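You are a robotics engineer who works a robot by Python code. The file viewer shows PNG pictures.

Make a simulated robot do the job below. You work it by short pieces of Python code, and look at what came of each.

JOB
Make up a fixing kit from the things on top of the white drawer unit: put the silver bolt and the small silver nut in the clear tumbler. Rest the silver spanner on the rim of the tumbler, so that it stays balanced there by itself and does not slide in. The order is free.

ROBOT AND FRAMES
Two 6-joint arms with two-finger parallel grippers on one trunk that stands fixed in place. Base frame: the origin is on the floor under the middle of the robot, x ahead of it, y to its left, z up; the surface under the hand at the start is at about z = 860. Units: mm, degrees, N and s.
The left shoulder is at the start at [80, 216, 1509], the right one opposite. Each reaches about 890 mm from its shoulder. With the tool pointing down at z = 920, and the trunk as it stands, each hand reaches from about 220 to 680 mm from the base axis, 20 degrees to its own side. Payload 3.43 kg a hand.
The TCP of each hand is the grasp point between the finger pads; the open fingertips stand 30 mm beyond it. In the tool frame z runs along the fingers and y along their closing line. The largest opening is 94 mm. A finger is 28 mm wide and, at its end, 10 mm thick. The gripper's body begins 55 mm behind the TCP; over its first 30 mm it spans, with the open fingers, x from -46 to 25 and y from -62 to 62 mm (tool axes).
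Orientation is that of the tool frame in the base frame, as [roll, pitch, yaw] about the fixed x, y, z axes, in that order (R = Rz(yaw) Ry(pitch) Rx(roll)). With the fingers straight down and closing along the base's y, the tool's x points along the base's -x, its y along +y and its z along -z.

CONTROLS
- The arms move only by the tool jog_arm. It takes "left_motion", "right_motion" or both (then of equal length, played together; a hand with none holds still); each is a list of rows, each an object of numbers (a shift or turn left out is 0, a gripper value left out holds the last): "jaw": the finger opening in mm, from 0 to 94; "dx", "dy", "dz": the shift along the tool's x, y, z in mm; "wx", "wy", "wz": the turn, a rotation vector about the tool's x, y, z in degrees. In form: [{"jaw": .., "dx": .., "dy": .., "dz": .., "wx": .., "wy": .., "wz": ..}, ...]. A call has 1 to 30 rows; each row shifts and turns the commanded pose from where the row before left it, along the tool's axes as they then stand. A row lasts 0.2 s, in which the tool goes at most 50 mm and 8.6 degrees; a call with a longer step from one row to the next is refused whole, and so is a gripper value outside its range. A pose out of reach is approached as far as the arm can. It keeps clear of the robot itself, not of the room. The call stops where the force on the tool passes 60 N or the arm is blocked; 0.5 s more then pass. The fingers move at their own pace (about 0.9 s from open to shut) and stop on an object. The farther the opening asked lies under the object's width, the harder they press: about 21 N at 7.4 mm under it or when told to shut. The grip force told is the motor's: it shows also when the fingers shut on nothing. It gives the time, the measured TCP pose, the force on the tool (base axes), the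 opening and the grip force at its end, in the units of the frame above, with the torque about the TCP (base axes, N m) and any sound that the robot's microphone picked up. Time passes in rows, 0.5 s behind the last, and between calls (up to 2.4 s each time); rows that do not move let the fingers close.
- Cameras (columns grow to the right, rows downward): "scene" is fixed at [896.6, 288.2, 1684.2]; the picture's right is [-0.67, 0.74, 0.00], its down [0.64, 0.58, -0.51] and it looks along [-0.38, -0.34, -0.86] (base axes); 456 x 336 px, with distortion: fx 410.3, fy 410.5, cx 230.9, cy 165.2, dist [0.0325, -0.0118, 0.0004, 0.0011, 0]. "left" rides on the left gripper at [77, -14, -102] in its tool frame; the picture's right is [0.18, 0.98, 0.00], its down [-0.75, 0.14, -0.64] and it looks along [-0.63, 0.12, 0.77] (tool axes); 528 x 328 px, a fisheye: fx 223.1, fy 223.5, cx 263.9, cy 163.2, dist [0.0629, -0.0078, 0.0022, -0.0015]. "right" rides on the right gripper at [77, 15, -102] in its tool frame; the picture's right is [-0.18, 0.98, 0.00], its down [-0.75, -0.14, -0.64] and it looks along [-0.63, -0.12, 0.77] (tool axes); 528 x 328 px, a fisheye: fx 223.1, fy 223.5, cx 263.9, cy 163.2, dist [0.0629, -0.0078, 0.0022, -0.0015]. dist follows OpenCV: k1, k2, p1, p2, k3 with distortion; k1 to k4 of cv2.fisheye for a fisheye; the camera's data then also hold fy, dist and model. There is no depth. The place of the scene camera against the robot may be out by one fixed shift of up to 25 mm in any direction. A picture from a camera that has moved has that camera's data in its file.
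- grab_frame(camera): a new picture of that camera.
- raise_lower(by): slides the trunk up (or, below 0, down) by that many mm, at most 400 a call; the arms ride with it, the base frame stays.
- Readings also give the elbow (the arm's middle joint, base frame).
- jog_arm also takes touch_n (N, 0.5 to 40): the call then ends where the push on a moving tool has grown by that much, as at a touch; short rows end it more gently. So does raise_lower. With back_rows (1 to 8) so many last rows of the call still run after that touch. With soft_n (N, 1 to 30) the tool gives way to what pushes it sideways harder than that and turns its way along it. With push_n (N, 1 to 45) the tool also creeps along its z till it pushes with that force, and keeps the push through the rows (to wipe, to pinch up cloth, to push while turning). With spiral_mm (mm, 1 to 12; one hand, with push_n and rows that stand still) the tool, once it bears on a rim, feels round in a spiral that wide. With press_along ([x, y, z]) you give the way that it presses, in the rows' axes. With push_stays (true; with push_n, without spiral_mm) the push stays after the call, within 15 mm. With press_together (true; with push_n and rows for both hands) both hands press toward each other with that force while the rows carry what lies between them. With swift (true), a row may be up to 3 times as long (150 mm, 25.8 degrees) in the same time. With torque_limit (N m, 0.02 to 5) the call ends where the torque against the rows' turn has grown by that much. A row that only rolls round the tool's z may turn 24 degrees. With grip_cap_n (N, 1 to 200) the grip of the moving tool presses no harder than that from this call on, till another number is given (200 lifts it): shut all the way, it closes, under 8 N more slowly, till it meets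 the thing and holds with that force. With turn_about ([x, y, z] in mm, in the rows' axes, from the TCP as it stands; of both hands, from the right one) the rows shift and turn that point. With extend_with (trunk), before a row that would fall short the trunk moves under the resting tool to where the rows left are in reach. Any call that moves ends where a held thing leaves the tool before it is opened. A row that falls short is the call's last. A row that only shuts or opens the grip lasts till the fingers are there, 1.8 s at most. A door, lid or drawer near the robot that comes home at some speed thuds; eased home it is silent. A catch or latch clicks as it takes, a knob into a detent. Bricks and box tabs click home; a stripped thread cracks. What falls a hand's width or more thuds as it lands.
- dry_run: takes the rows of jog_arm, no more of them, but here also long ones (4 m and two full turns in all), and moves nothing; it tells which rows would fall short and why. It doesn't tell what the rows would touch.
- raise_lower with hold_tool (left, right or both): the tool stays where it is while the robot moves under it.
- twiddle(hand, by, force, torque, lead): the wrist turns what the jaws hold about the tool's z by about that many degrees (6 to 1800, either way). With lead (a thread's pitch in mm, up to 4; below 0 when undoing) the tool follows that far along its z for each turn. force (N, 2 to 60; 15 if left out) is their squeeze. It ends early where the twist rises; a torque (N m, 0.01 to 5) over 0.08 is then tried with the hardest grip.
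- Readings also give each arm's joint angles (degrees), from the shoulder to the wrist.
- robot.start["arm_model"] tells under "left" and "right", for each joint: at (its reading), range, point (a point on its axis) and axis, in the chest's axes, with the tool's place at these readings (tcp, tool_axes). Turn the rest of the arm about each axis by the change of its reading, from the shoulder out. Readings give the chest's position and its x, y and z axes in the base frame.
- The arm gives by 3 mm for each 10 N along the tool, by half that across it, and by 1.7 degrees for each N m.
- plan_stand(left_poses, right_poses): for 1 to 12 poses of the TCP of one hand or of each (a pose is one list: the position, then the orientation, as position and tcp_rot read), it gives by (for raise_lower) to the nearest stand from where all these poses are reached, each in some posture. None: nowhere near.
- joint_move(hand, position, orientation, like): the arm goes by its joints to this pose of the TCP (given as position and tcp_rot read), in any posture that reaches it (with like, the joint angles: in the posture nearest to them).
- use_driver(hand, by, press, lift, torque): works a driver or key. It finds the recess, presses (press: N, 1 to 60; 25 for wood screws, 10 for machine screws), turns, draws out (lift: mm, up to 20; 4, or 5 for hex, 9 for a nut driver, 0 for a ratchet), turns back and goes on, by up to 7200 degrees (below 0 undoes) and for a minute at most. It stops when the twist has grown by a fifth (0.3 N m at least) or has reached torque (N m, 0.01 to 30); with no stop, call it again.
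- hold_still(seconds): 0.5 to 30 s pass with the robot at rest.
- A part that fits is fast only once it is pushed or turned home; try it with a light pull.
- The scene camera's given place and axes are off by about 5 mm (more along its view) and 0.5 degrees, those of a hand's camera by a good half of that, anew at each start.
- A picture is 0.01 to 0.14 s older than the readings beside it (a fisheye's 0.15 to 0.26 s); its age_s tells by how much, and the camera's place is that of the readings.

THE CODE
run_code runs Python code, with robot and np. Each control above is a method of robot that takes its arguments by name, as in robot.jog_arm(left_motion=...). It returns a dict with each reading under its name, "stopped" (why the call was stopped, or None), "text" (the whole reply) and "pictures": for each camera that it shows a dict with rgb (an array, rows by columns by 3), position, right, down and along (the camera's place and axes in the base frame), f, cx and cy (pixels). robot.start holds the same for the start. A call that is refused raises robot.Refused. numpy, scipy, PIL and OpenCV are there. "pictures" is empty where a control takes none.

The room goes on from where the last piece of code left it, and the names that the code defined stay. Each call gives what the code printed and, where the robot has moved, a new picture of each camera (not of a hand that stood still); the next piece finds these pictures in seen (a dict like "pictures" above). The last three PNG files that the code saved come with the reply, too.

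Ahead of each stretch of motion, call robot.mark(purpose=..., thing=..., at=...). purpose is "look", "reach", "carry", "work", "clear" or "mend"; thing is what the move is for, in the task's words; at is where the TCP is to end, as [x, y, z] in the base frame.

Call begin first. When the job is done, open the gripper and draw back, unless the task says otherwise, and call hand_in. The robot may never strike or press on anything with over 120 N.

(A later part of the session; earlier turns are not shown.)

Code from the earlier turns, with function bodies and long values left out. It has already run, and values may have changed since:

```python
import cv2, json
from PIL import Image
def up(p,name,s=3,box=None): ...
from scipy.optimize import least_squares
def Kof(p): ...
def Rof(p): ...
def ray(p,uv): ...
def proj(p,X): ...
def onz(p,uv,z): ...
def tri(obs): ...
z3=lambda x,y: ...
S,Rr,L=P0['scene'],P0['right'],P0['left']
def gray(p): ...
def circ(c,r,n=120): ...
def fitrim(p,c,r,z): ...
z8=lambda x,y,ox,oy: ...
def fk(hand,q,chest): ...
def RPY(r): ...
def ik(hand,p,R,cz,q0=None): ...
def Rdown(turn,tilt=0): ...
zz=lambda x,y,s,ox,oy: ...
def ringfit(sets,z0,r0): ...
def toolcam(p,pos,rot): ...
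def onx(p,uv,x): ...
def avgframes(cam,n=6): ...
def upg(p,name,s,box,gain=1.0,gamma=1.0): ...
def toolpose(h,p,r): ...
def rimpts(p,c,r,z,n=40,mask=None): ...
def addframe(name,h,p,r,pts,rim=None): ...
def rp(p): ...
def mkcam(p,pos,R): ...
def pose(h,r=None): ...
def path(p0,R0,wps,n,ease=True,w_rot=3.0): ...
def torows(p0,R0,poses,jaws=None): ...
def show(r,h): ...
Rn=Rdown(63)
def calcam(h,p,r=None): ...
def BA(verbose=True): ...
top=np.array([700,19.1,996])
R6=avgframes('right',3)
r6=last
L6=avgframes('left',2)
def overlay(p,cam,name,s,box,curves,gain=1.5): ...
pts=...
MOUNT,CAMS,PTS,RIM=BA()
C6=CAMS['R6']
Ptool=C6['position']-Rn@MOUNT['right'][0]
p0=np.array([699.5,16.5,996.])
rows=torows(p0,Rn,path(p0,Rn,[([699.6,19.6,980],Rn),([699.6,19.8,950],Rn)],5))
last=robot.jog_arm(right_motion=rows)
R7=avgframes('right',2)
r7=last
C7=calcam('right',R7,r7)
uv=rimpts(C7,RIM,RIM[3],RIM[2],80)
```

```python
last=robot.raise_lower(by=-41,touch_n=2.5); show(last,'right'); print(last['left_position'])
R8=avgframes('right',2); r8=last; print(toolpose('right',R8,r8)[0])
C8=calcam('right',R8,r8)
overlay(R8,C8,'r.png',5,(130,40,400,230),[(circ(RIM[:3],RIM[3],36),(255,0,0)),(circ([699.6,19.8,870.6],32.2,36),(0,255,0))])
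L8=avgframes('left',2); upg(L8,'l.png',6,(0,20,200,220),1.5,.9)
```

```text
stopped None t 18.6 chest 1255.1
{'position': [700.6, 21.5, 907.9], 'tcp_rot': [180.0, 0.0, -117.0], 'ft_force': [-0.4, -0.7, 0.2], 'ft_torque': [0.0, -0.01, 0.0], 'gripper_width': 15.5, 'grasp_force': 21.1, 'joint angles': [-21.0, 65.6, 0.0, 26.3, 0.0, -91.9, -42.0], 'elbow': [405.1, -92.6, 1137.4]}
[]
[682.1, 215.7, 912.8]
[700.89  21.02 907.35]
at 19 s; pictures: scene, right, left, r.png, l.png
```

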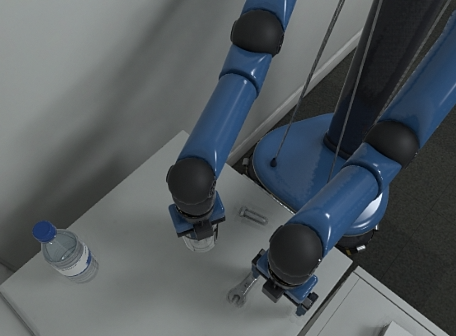

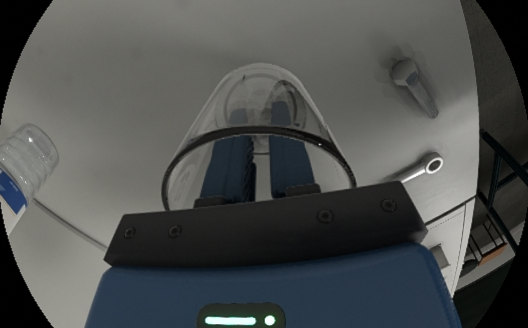

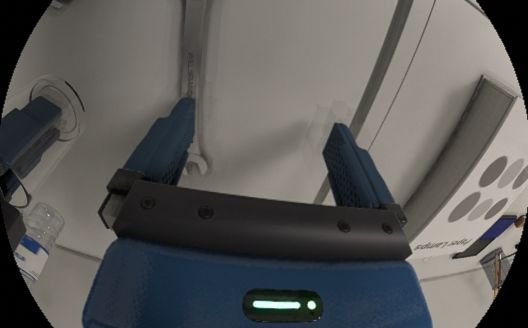

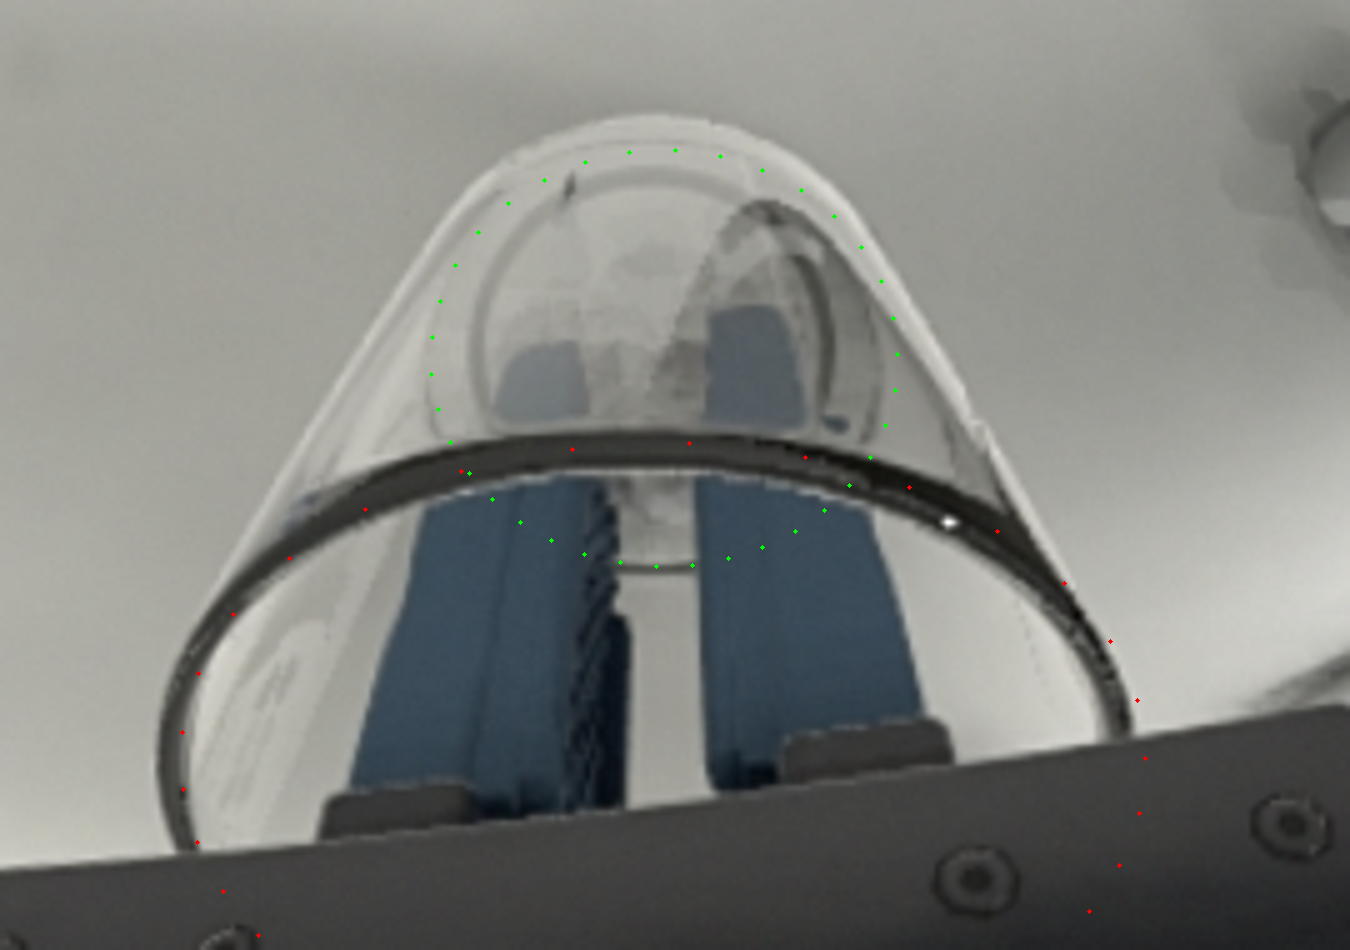

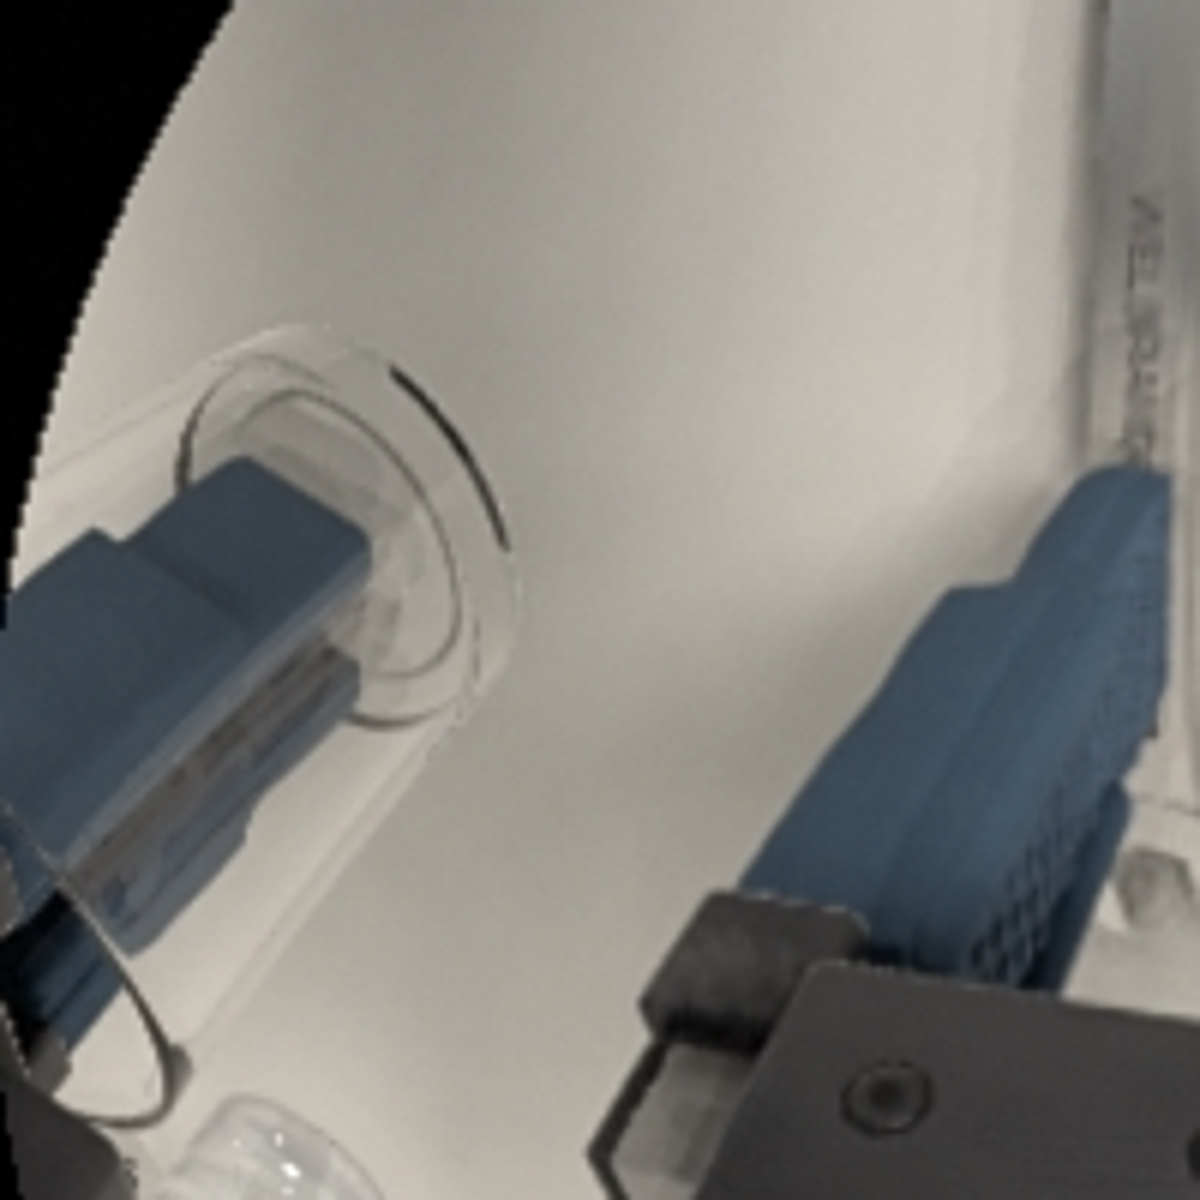

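```python
robot.mark(purpose="clear",thing="small silver nut",at=[700.5,21,1000])
last=robot.jog_arm(right_motion=[dict(jaw=23)]); show(last,'right')
last=robot.raise_lower(by=92); show(last,'right'); print(last['left_position'])
R9=avgframes('right',2); r9=last; C9=calcam('right',R9,r9)
overlay(R9,C9,'r.png',6,(160,20,420,200),[(circ(RIM[:3],RIM[3],36),(255,0,0))])
L9=avgframes('left',2); upg(L9,'l.png',6,(0,0,240,200),1.5,.9)
```

```text
stopped None t 19.3 chest 1255.1
{'position': [700.3, 21.2, 907.9], 'tcp_rot': [179.9, 0.0, -117.0], 'ft_force': [-0.4, 0.3, -0.4], 'mean force': [0.2, -0.05, 0.14], 'ft_torque': [-0.01, -0.01, 0.0], 'gripper_width': 22.4, 'grasp_force': 0.1, 'joint angles': [-21.0, 65.4, 0.0, 26.8, 0.0, -92.3, -42.0], 'elbow': [402.8, -93.8, 1140.6], "joints allow a turn about the tool's z of": [210.0, -130.0]}
["right joints allow a turn about the tool's z of: [210.0, -130.0]"]
stopped None t 21.0 chest 1345.7
{'position': [700.3, 21.6, 999.0], 'tcp_rot': [179.9, -0.1, -117.0], 'ft_force': [0.3, 1.0, 0.1], 'ft_torque': [0.0, 0.01, 0.03], 'gripper_width': 22.4, 'grasp_force': 0.1, 'joint angles': [-21.0, 65.5, 0.0, 26.8, 0.0, -92.3, -42.0], 'elbow': [400.9, -91.0, 1228.2]}
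[]
[682.4, 215.6, 1004.2]
at 21 s; pictures: scene, right, left, r.png, l.png
```

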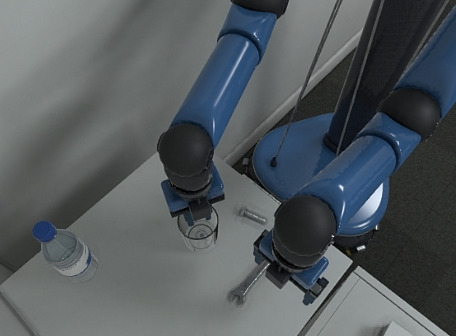

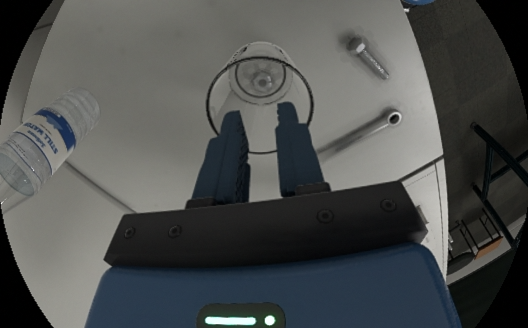

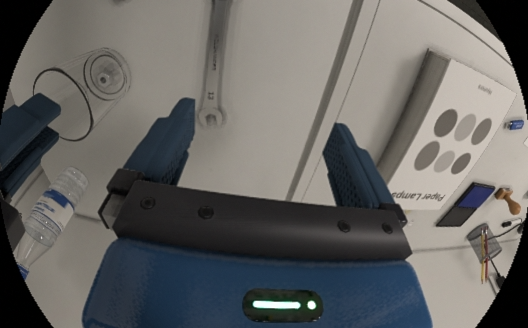

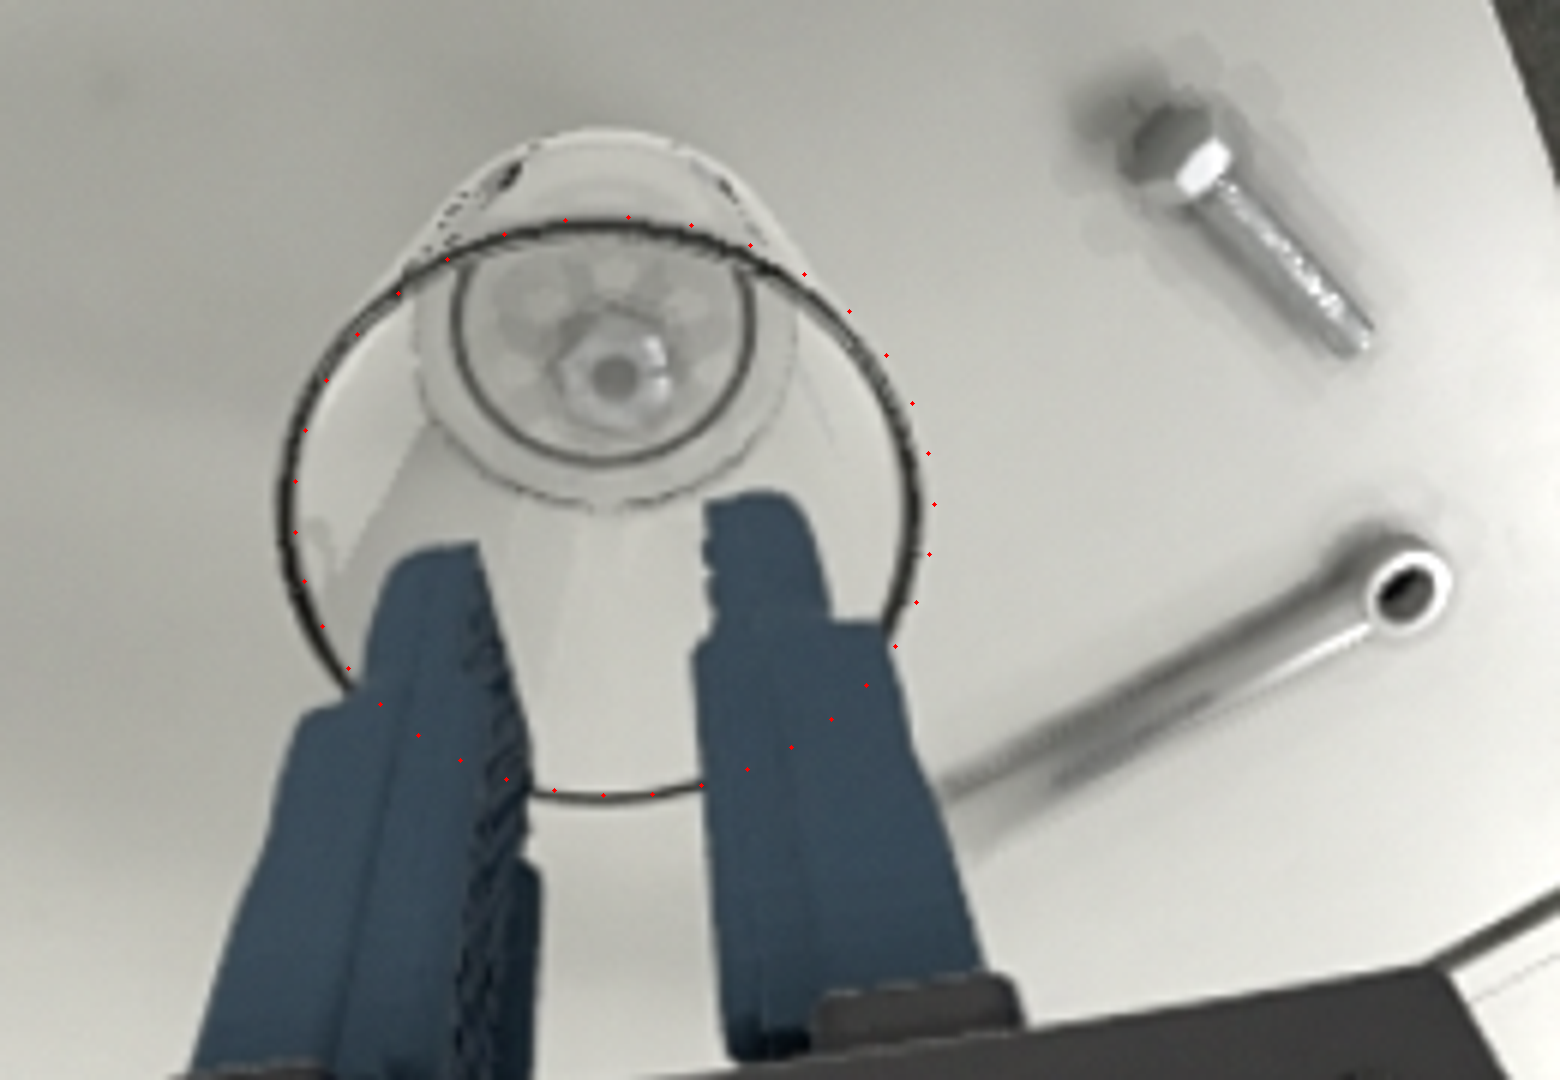

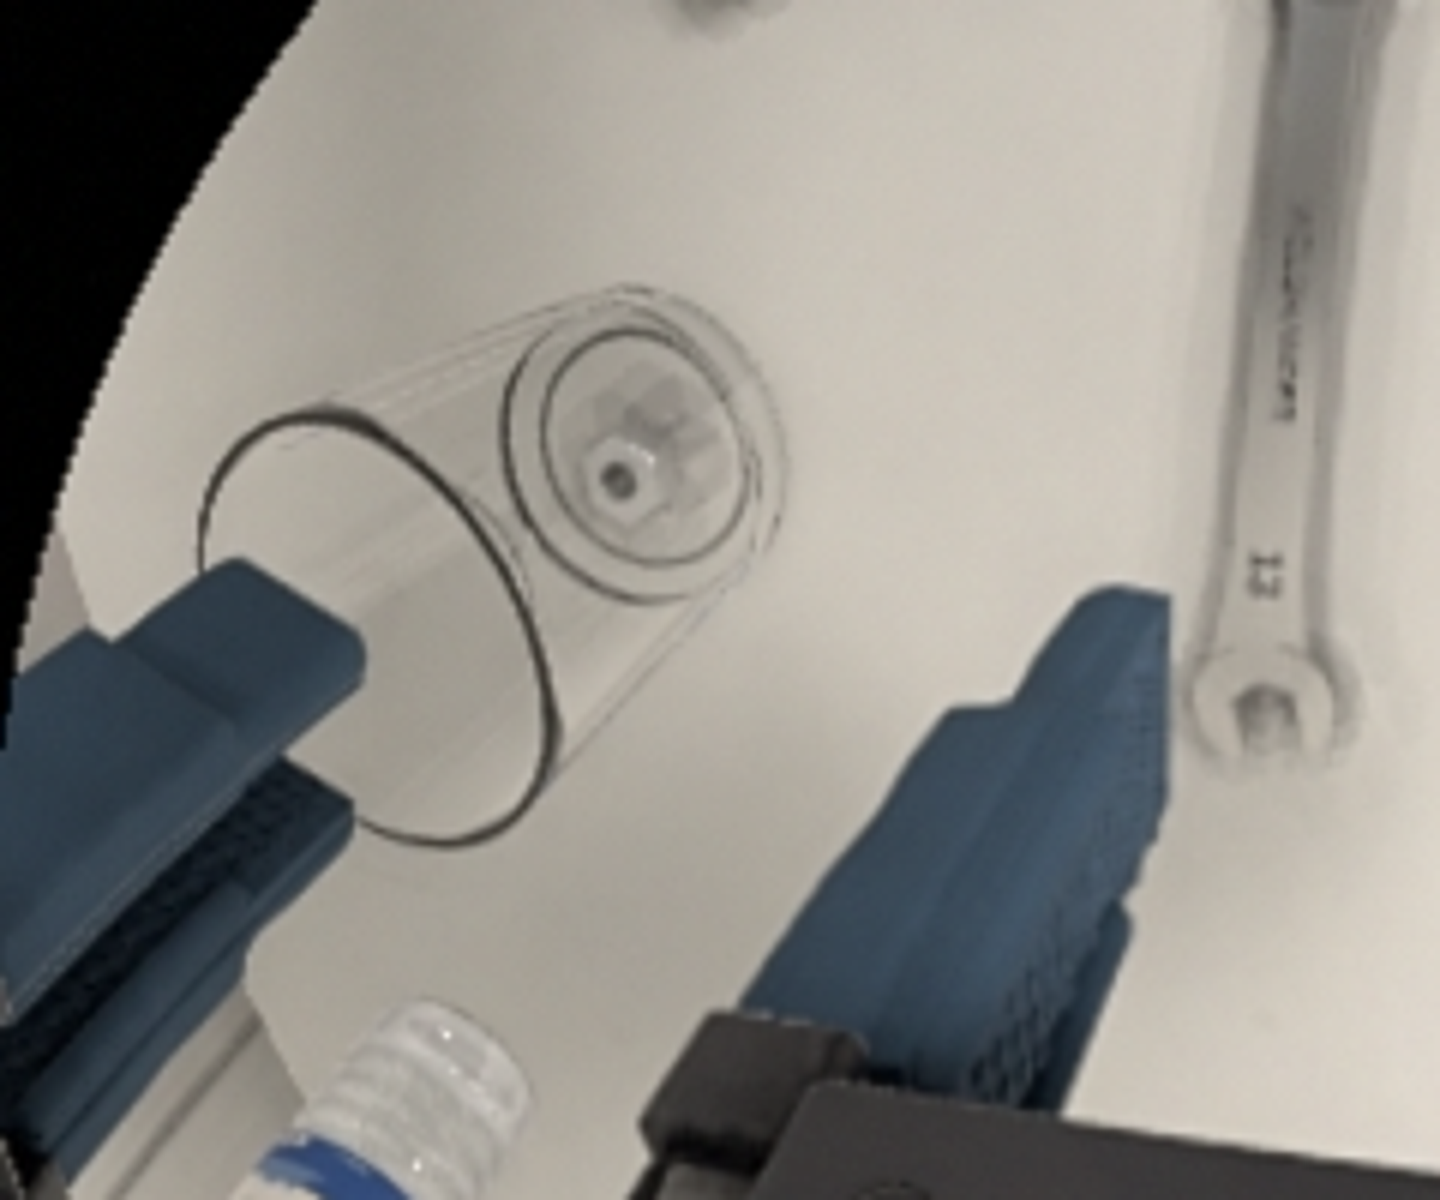

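```python
def boltpts(hc,ang,pitch,Ls,rs,af,hk,roll=0):
    a=np.radians(ang); b=np.radians(pitch)
    ex=np.array([np.cos(a)*np.cos(b),np.sin(a)*np.cos(b),-np.sin(b)]); ey=np.array([-np.sin(a),np.cos(a),0]); ez=np.cross(ex,ey)
    hc=np.array(hc,float); P=[]
    V=[af/np.sqrt(3)*(np.cos(t)*ey+np.sin(t)*ez) for t in np.radians(roll+np.arange(7)*60)]
    for i in range(6):
        for u in np.linspace(0,1,5):
            P+= [hc+V[i]*(1-u)+V[i+1]*u, hc+hk*ex+V[i]*(1-u)+V[i+1]*u]
    for t in np.linspace(0,2*np.pi,16): P.append(hc+(hk+Ls)*ex+rs*(np.cos(t)*ey+np.sin(t)*ez))
    for s in np.linspace(hk,hk+Ls,12): P+=[hc+s*ex+rs*ey,hc+s*ex-rs*ey]
    return np.array(P)
for nm,C,pp in (('R9',C9,[(1170,140,6,160,20),(1365,343,6,160,20)]),('R6',C6,[(600,277,10,300,20),(908,612,10,300,20)])):
    print(nm,onz(C,zz(*pp[0]),870.5),onz(C,zz(*pp[1]),866.5))
B=boltpts([598.5,44,870.5],106,4,50,6,19,7.5)
overlay(R9,C9,'a.png',12,(330,20,410,95),[(B,(255,0,0))])
overlay(R8,C8,'b.png',12,(370,45,455,130),[(B,(255,0,0))])
overlay(Rr,CAMS['R0'],'c.png',16,(380,0,440,35),[(B,(255,0,0))])
```

```text
R9 [601.74  46.01 870.5 ] [583.7  102.31 866.5 ]
R6 [599.08  46.52 870.5 ] [581.95 102.09 866.5 ]
at 21 s; pictures: a.png, b.png, c.png
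```

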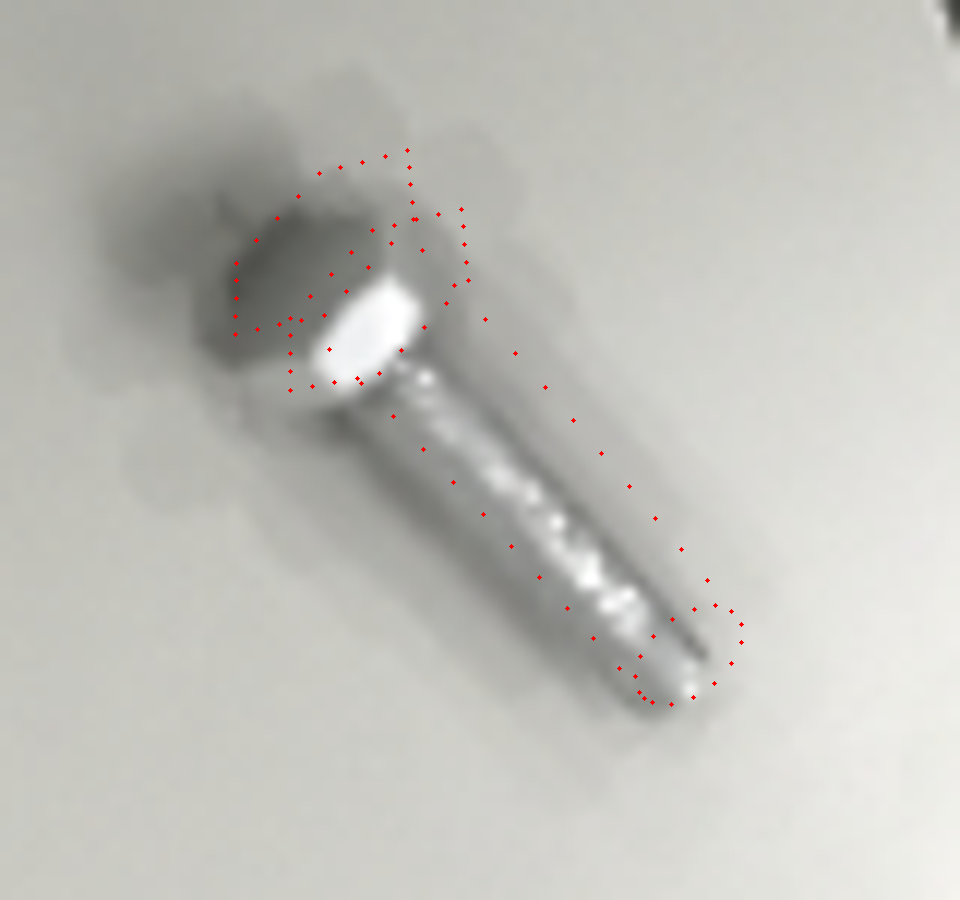

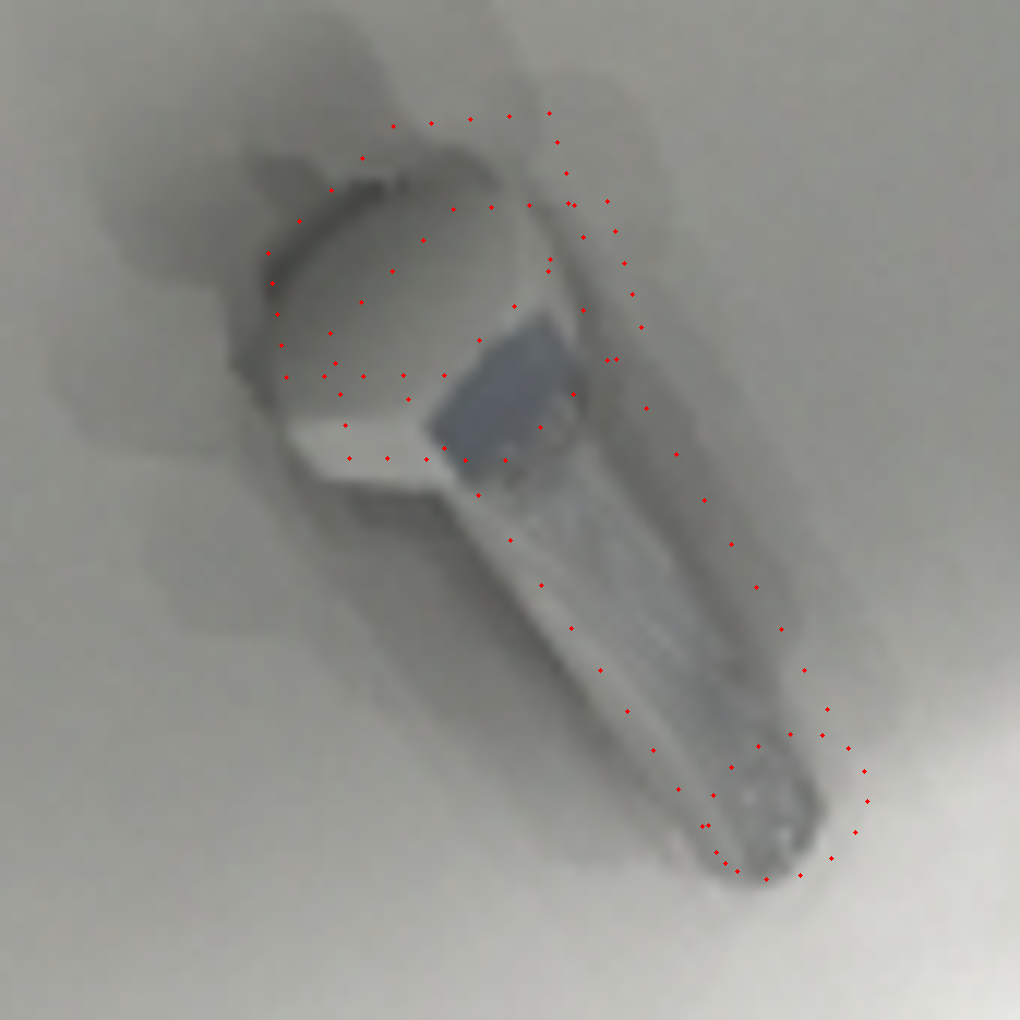

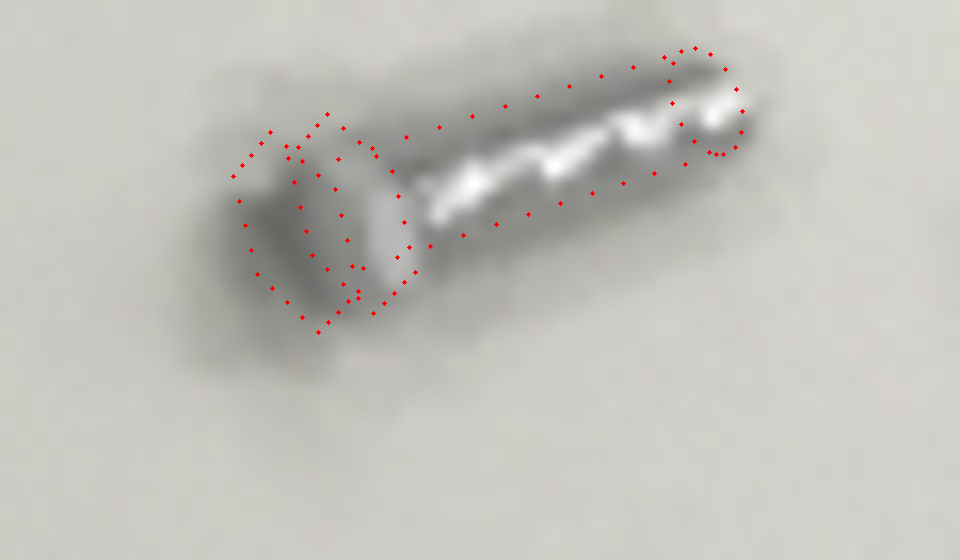

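```python
p0=np.array([700.5,21.4,999.]); Rb=Rdown(106.5)
hovb=np.array([591.8,73,918.])
poses=path(p0,Rn,[([645,48,994],Rdown(84)),([599,70,955],Rdown(103)),(hovb,Rb)],10)
rows=torows(p0,Rn,poses,[None,None,36]+[None]*7)
print(max(abs(r['wz']) for r in rows)); d=robot.dry_run(right_motion=rows)['text']; print(d)
if d.startswith('every'):
    robot.mark(purpose="reach",thing="silver bolt",at=[591.8,73,892])
    last=robot.jog_arm(right_motion=rows); show(last,'right')
    R10=avgframes('right',3); r10=last; C10=calcam('right',R10,r10); print(toolpose('right',R10,r10)[0])
    B=boltpts([600,45.5,869],106.5,3.5,50,5,17,6.4)
    overlay(R10,C10,'r.png',9,(200,50,330,180),[(B,(255,0,0))])
```

```text
6.692
every row is in reach
stopped None t 23.4 chest 1345.7
{'position': [591.0, 73.3, 918.2], 'tcp_rot': [180.0, 0.1, -73.5], 'ft_force': [-0.2, 0.5, -1.0], 'ft_torque': [-0.02, 0.03, 0.0], 'gripper_width': 35.8, 'grasp_force': 0.1, 'joint angles': [-29.5, 41.6, 0.0, 59.3, 0.1, -101.0, -77.1], 'elbow': [315.5, -83.9, 1098.2], "joints allow a turn about the tool's z of": [250.0, -90.0]}
["right joints allow a turn about the tool's z of: [250.0, -90.0]"]
[591.67  73.02 917.94]
at 23 s; pictures: scene, right, r.png
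```

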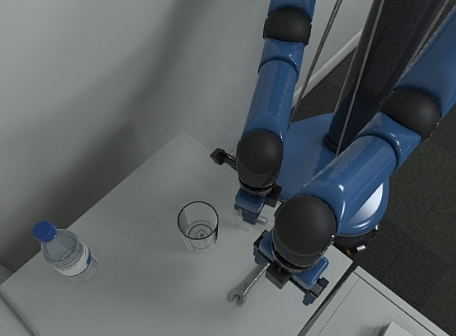

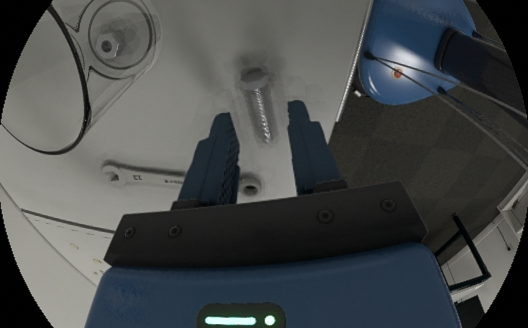

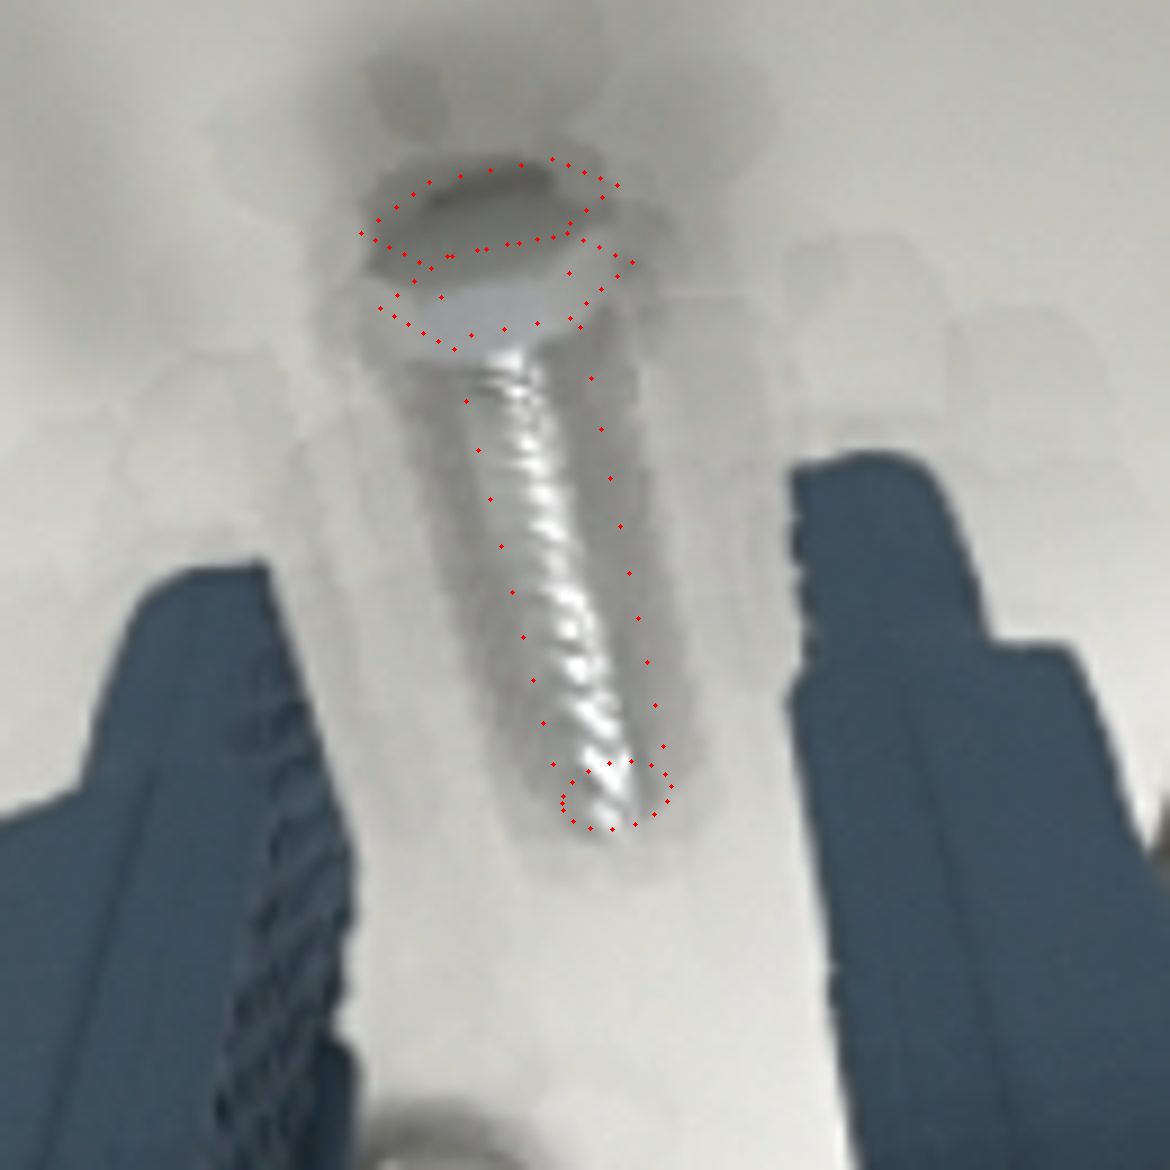

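```python
rows=[dict(dx=-.4,dy=-.4,dz=7),dict(dx=-.5,dy=-.5,dz=10),dict(dz=6.5),dict(dz=2.7),dict(),dict(jaw=0)]
last=robot.jog_arm(right_motion=rows); show(last,'right')
R11=avgframes('right',3); r11=last; C11=calcam('right',R11,r11); print(toolpose('right',R11,r11)[0])
upg(R11,'r.png',9,(200,50,330,190),1.6,.85)
```

```text
stopped None t 25.2 chest 1345.7
{'position': [591.7, 74.1, 890.6], 'tcp_rot': [179.9, 0.1, -73.5], 'ft_force': [-0.3, -1.0, 0.6], 'mean force': [-0.19, 0.0, -0.15], 'ft_torque': [-0.02, -0.02, -0.05], 'gripper_width': 8.5, 'grasp_force': 21.0, 'joint angles': [-29.6, 41.8, 0.0, 54.4, 0.1, -96.3, -77.0], 'elbow': [312.2, -83.1, 1097.8], "joints allow a turn about the tool's z of": [250.0, -90.0]}
["right joints allow a turn about the tool's z of: [250.0, -90.0]"]
[592.68  74.23 891.65]
at 25 s; pictures: scene, right, r.png
```

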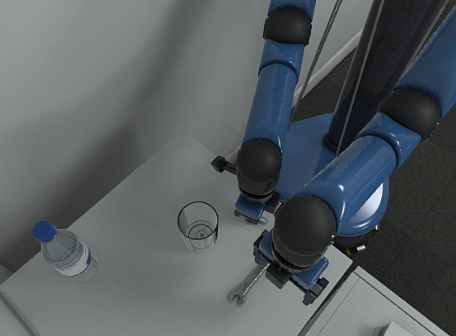

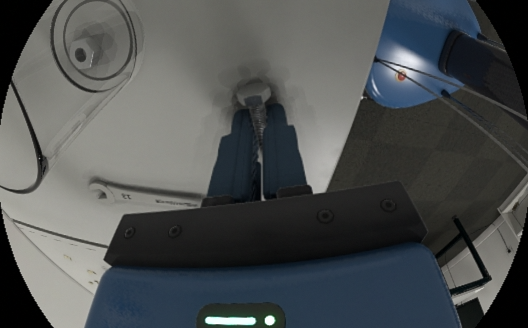

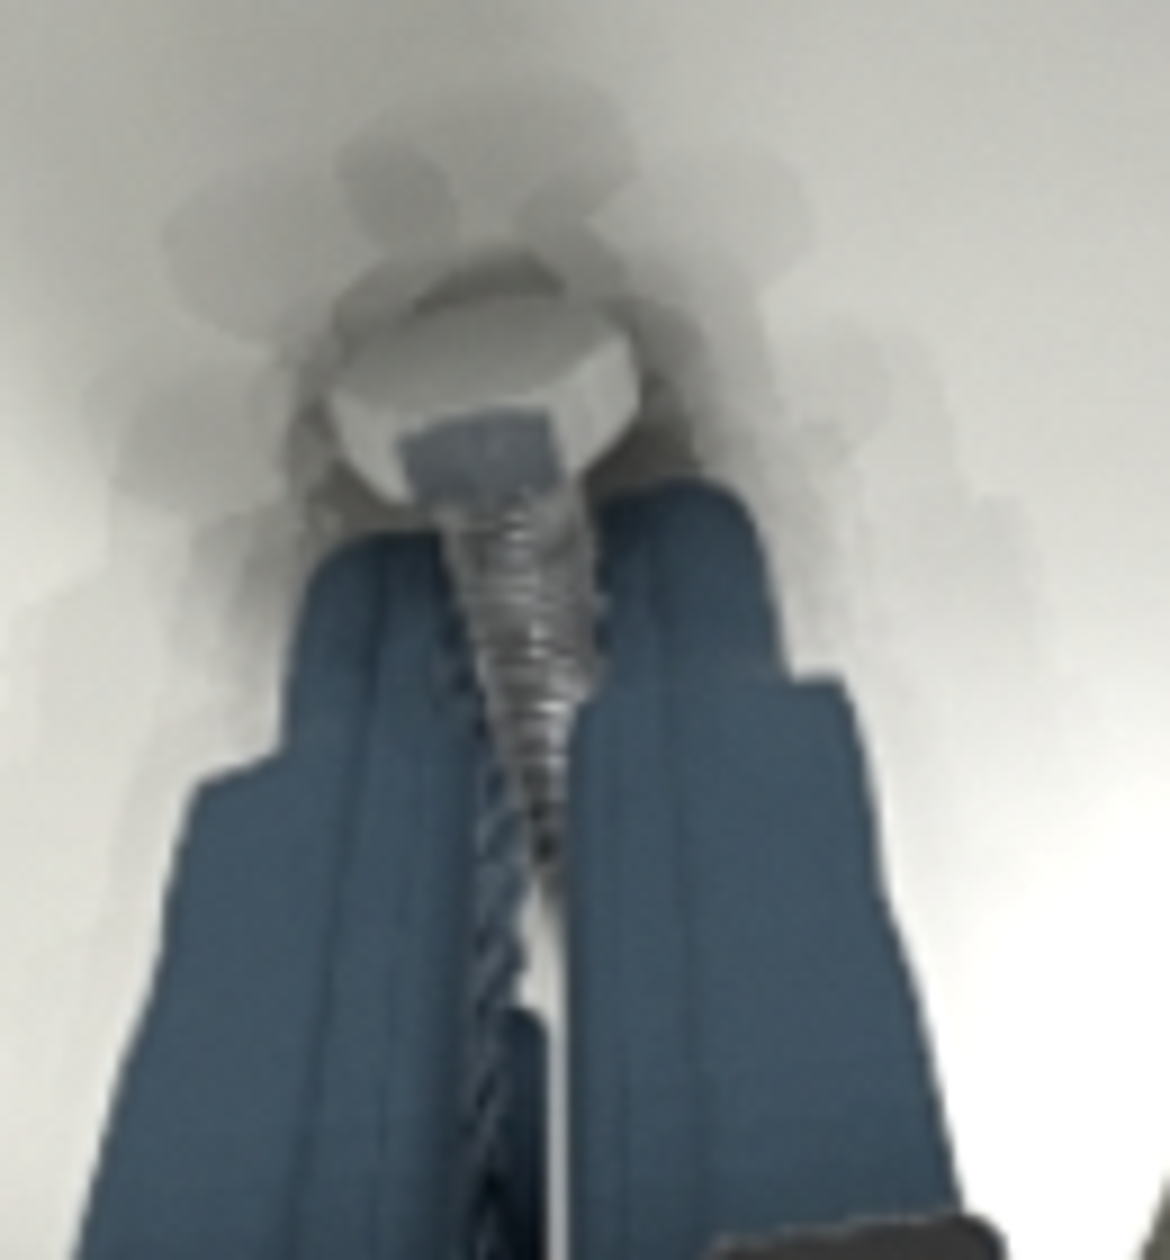

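```python
TCAM=mkcam(R11,*MOUNT['right'])
print('head face in tool',onz(TCAM,zz(478,352,9,200,50),22.5),'top flat',onz(TCAM,zz(485,458,9,200,50),14))
p0=np.array([592.5,74.1,891.6]); top=np.array([700,20,998])
poses=path(p0,Rb,[([595,73,950],Rb),([632,54,997],Rb),(top,Rb)],10)
rows=torows(p0,Rb,poses); d=robot.dry_run(right_motion=rows)['text']; print(d)
if d.startswith('every'):
    robot.mark(purpose="carry",thing="silver bolt",at=[700,20,915])
    last=robot.jog_arm(right_motion=rows); show(last,'right')
    R12=avgframes('right',3); r12=last; C12=calcam('right',R12,r12); print(toolpose('right',R12,r12)[0])
    overlay(R12,C12,'r.png',8,(190,30,340,190),[(circ(RIM[:3],RIM[3],36),(255,0,0))])
    L12=avgframes('left',2); upg(L12,'l.png',7,(0,20,160,200),1.5,.9)
```

```text
head face in tool [27.24 -0.29 22.5 ] top flat [23.49 -0.3  14.  ]
every row is in reach
stopped None t 27.8 chest 1345.7
{'position': [699.8, 20.6, 998.9], 'tcp_rot': [180.0, 0.1, -73.5], 'ft_force': [-0.4, -0.8, 0.4], 'ft_torque': [-0.04, 0.02, 0.01], 'gripper_width': 8.5, 'grasp_force': 20.9, 'joint angles': [-20.9, 64.9, 0.0, 28.0, 0.1, -93.0, -85.7], 'elbow': [398.5, -94.4, 1224.7], "joints allow a turn about the tool's z of": [250.0, -80.0]}
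["right joints allow a turn about the tool's z of: [250.0, -80.0]"]
[699.63  20.83 998.43]
at 28 s; pictures: scene, right, r.png, l.png
```

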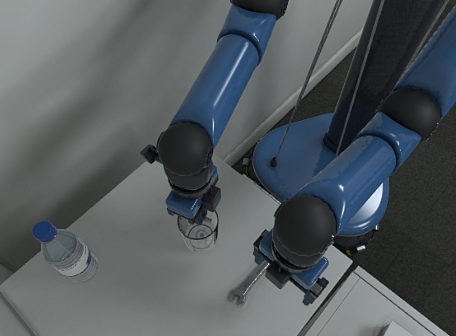

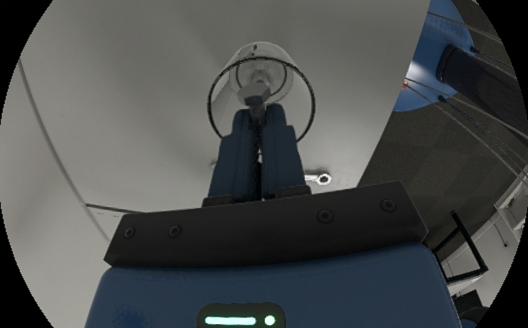

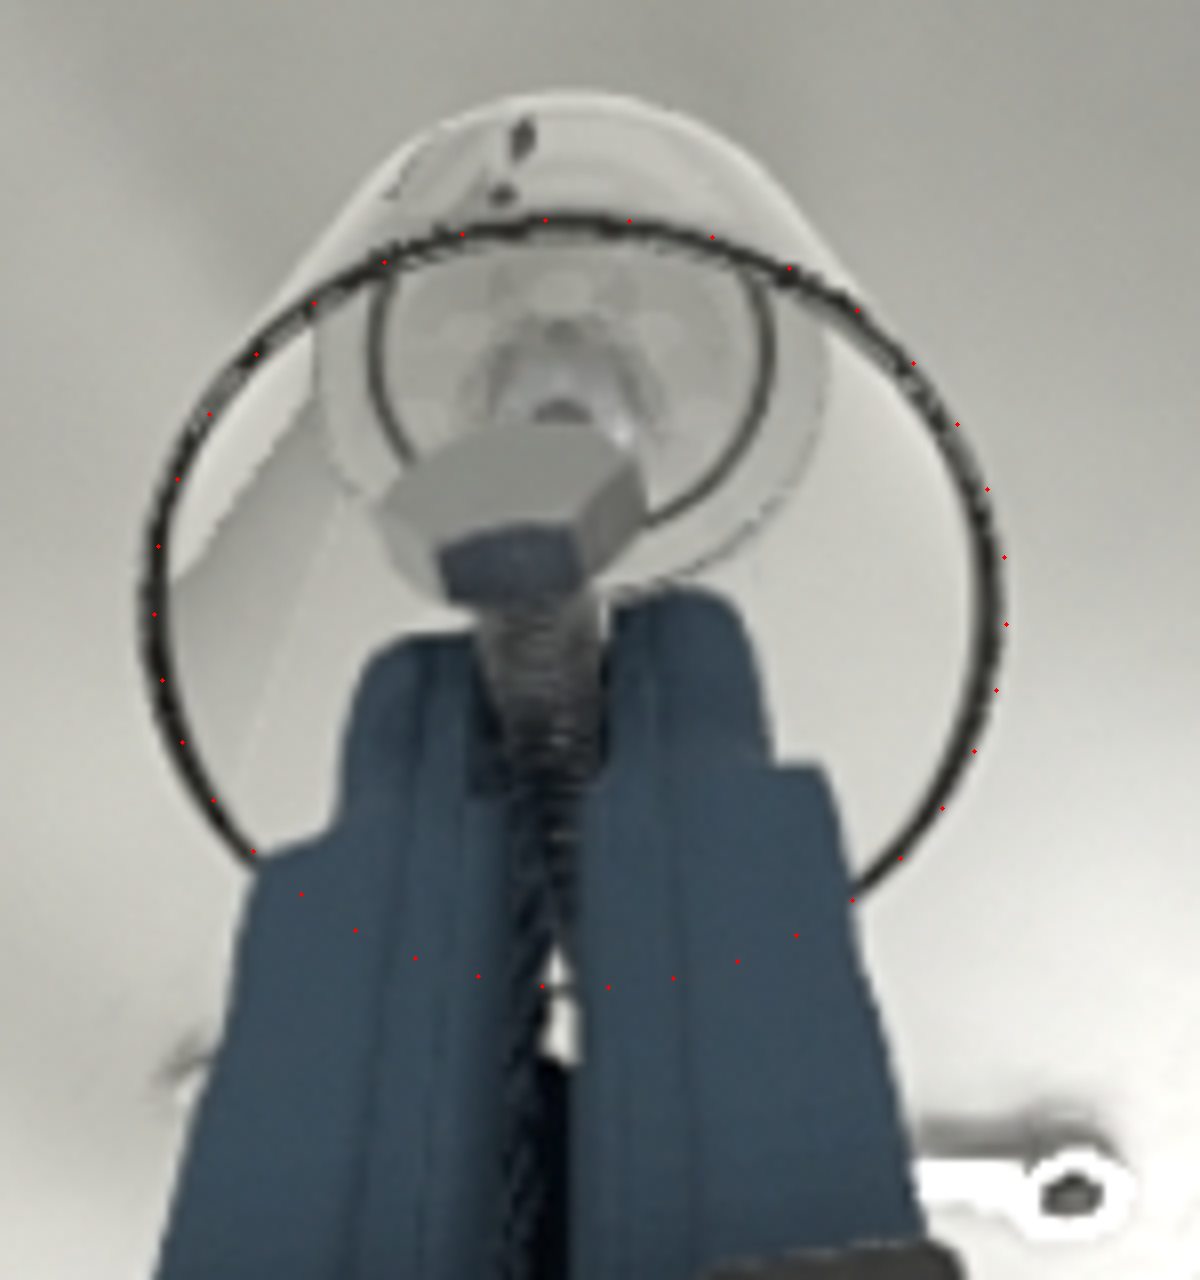

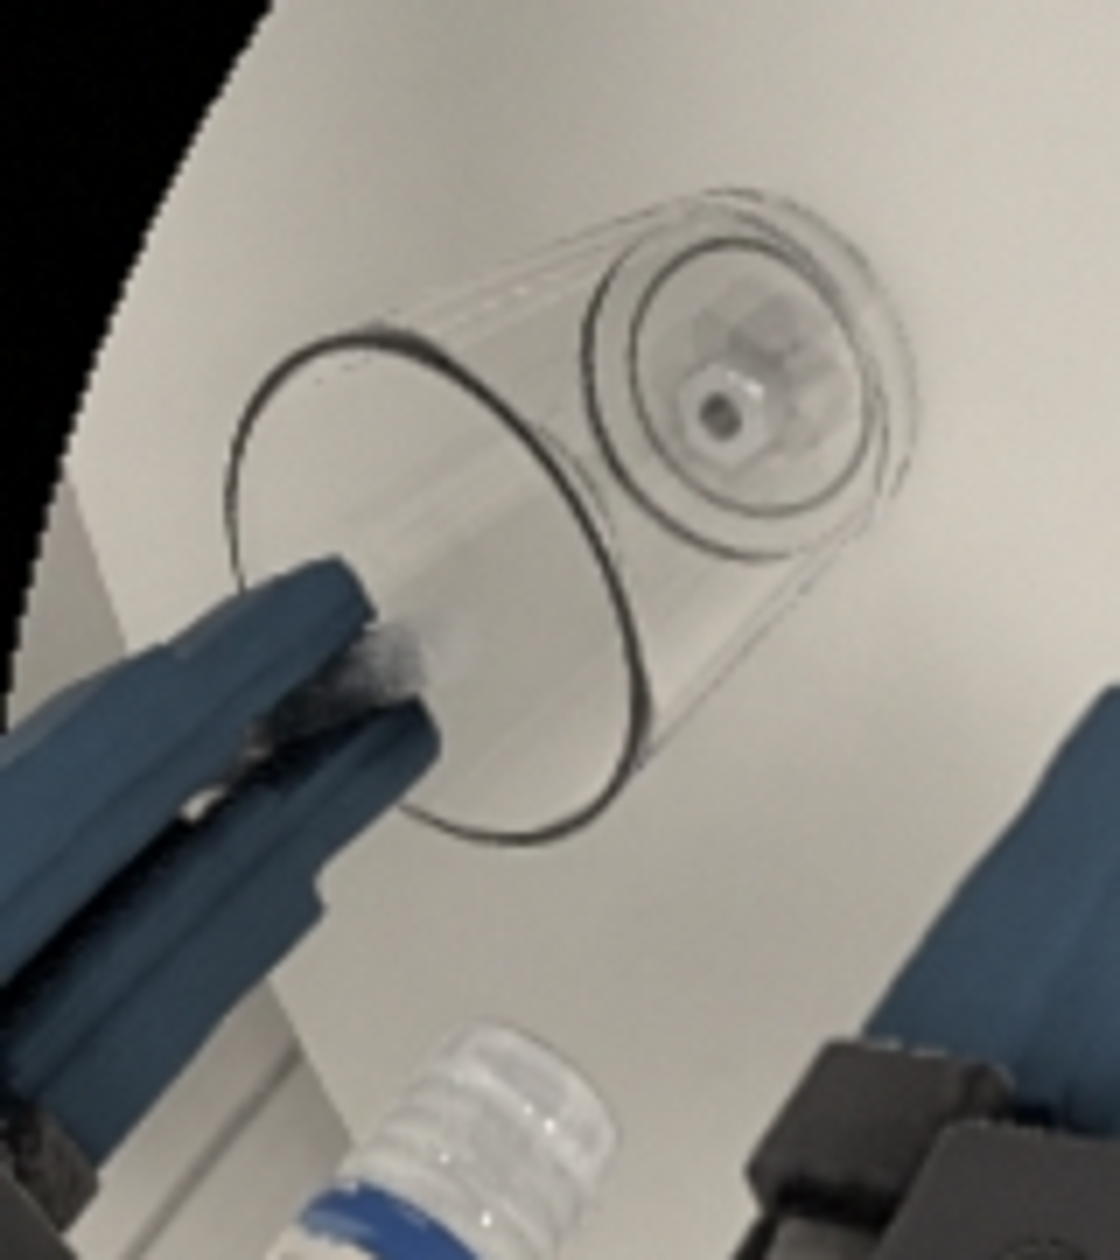

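```python
nt=tri([(calcam('left',L12,r12),zz(718,415,7,0,20)),(C9,zz(612,374,6,160,20))]); print('nut in the tumbler',nt)
uv=rimpts(C12,RIM,RIM[3],RIM[2],80); X=onz(C12,uv,952.5)
o=least_squares(lambda v:np.hypot(X[:,0]-v[0],X[:,1]-v[1])-v[2],[700,19,39],loss='soft_l1',f_scale=.3); print('rim',o.x)
P=toolpose('right',R12,r12)[0]
d=np.r_[o.x[:2]-(P+Rb@[-0.7,-0.3,0])[:2],-14]; print(d)
rows=torows(P,Rb,path(P,Rb,[(P+d,Rb)],2)); t=robot.dry_run(right_motion=rows)['text']; print(t)
last=robot.jog_arm(right_motion=rows); show(last,'right')
zgoal=nt[0][2]+3.5+31
last=robot.raise_lower(by=float(round(zgoal-984.3,1)),touch_n=2.5); show(last,'right')
R13=avgframes('right',2); r13=last; C13=calcam('right',R13,r13); print(toolpose('right',R13,r13)[0])
overlay(R13,C13,'r.png',5,(130,40,400,230),[(circ(RIM[:3],RIM[3],36),(255,0,0))])
L13=avgframes('left',2); upg(L13,'l.png',7,(0,40,160,220),1.5,.9)
```

```text
nut in the tumbler (array([701.82,  23.13, 878.36]), [array([0.1, 1. ]), array([ 0.8, -0.9])])
rim [700.28  19.86  38.39]
[  0.56  -1.72 -14.  ]
every row is in reach
stopped None t 28.6 chest 1345.7
{'position': [700.0, 18.9, 984.7], 'tcp_rot': [180.0, 0.1, -73.5], 'ft_force': [0.1, 0.8, -0.3], 'ft_torque': [-0.04, 0.03, 0.02], 'gripper_width': 8.5, 'grasp_force': 21.3, 'joint angles': [-20.8, 66.1, 0.0, 23.0, 0.1, -89.2, -85.8], 'elbow': [404.8, -91.9, 1235.4], "joints allow a turn about the tool's z of": [250.0, -80.0]}
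["right joints allow a turn about the tool's z of: [250.0, -80.0]"]
stopped None t 33.6 chest 1274.9
{'position': [700.0, 20.5, 913.4], 'tcp_rot': [179.9, 0.1, -73.5], 'ft_force': [0.2, -0.2, -0.9], 'ft_torque': [-0.01, -0.01, 0.0], 'gripper_width': 8.5, 'grasp_force': 21.2, 'joint angles': [-20.8, 66.4, 0.0, 22.2, 0.1, -88.7, -85.8], 'elbow': [402.0, -90.8, 1163.0]}
[]
[700.22  20.25 913.43]
at 34 s; pictures: scene, right, left, r.png, l.png
```

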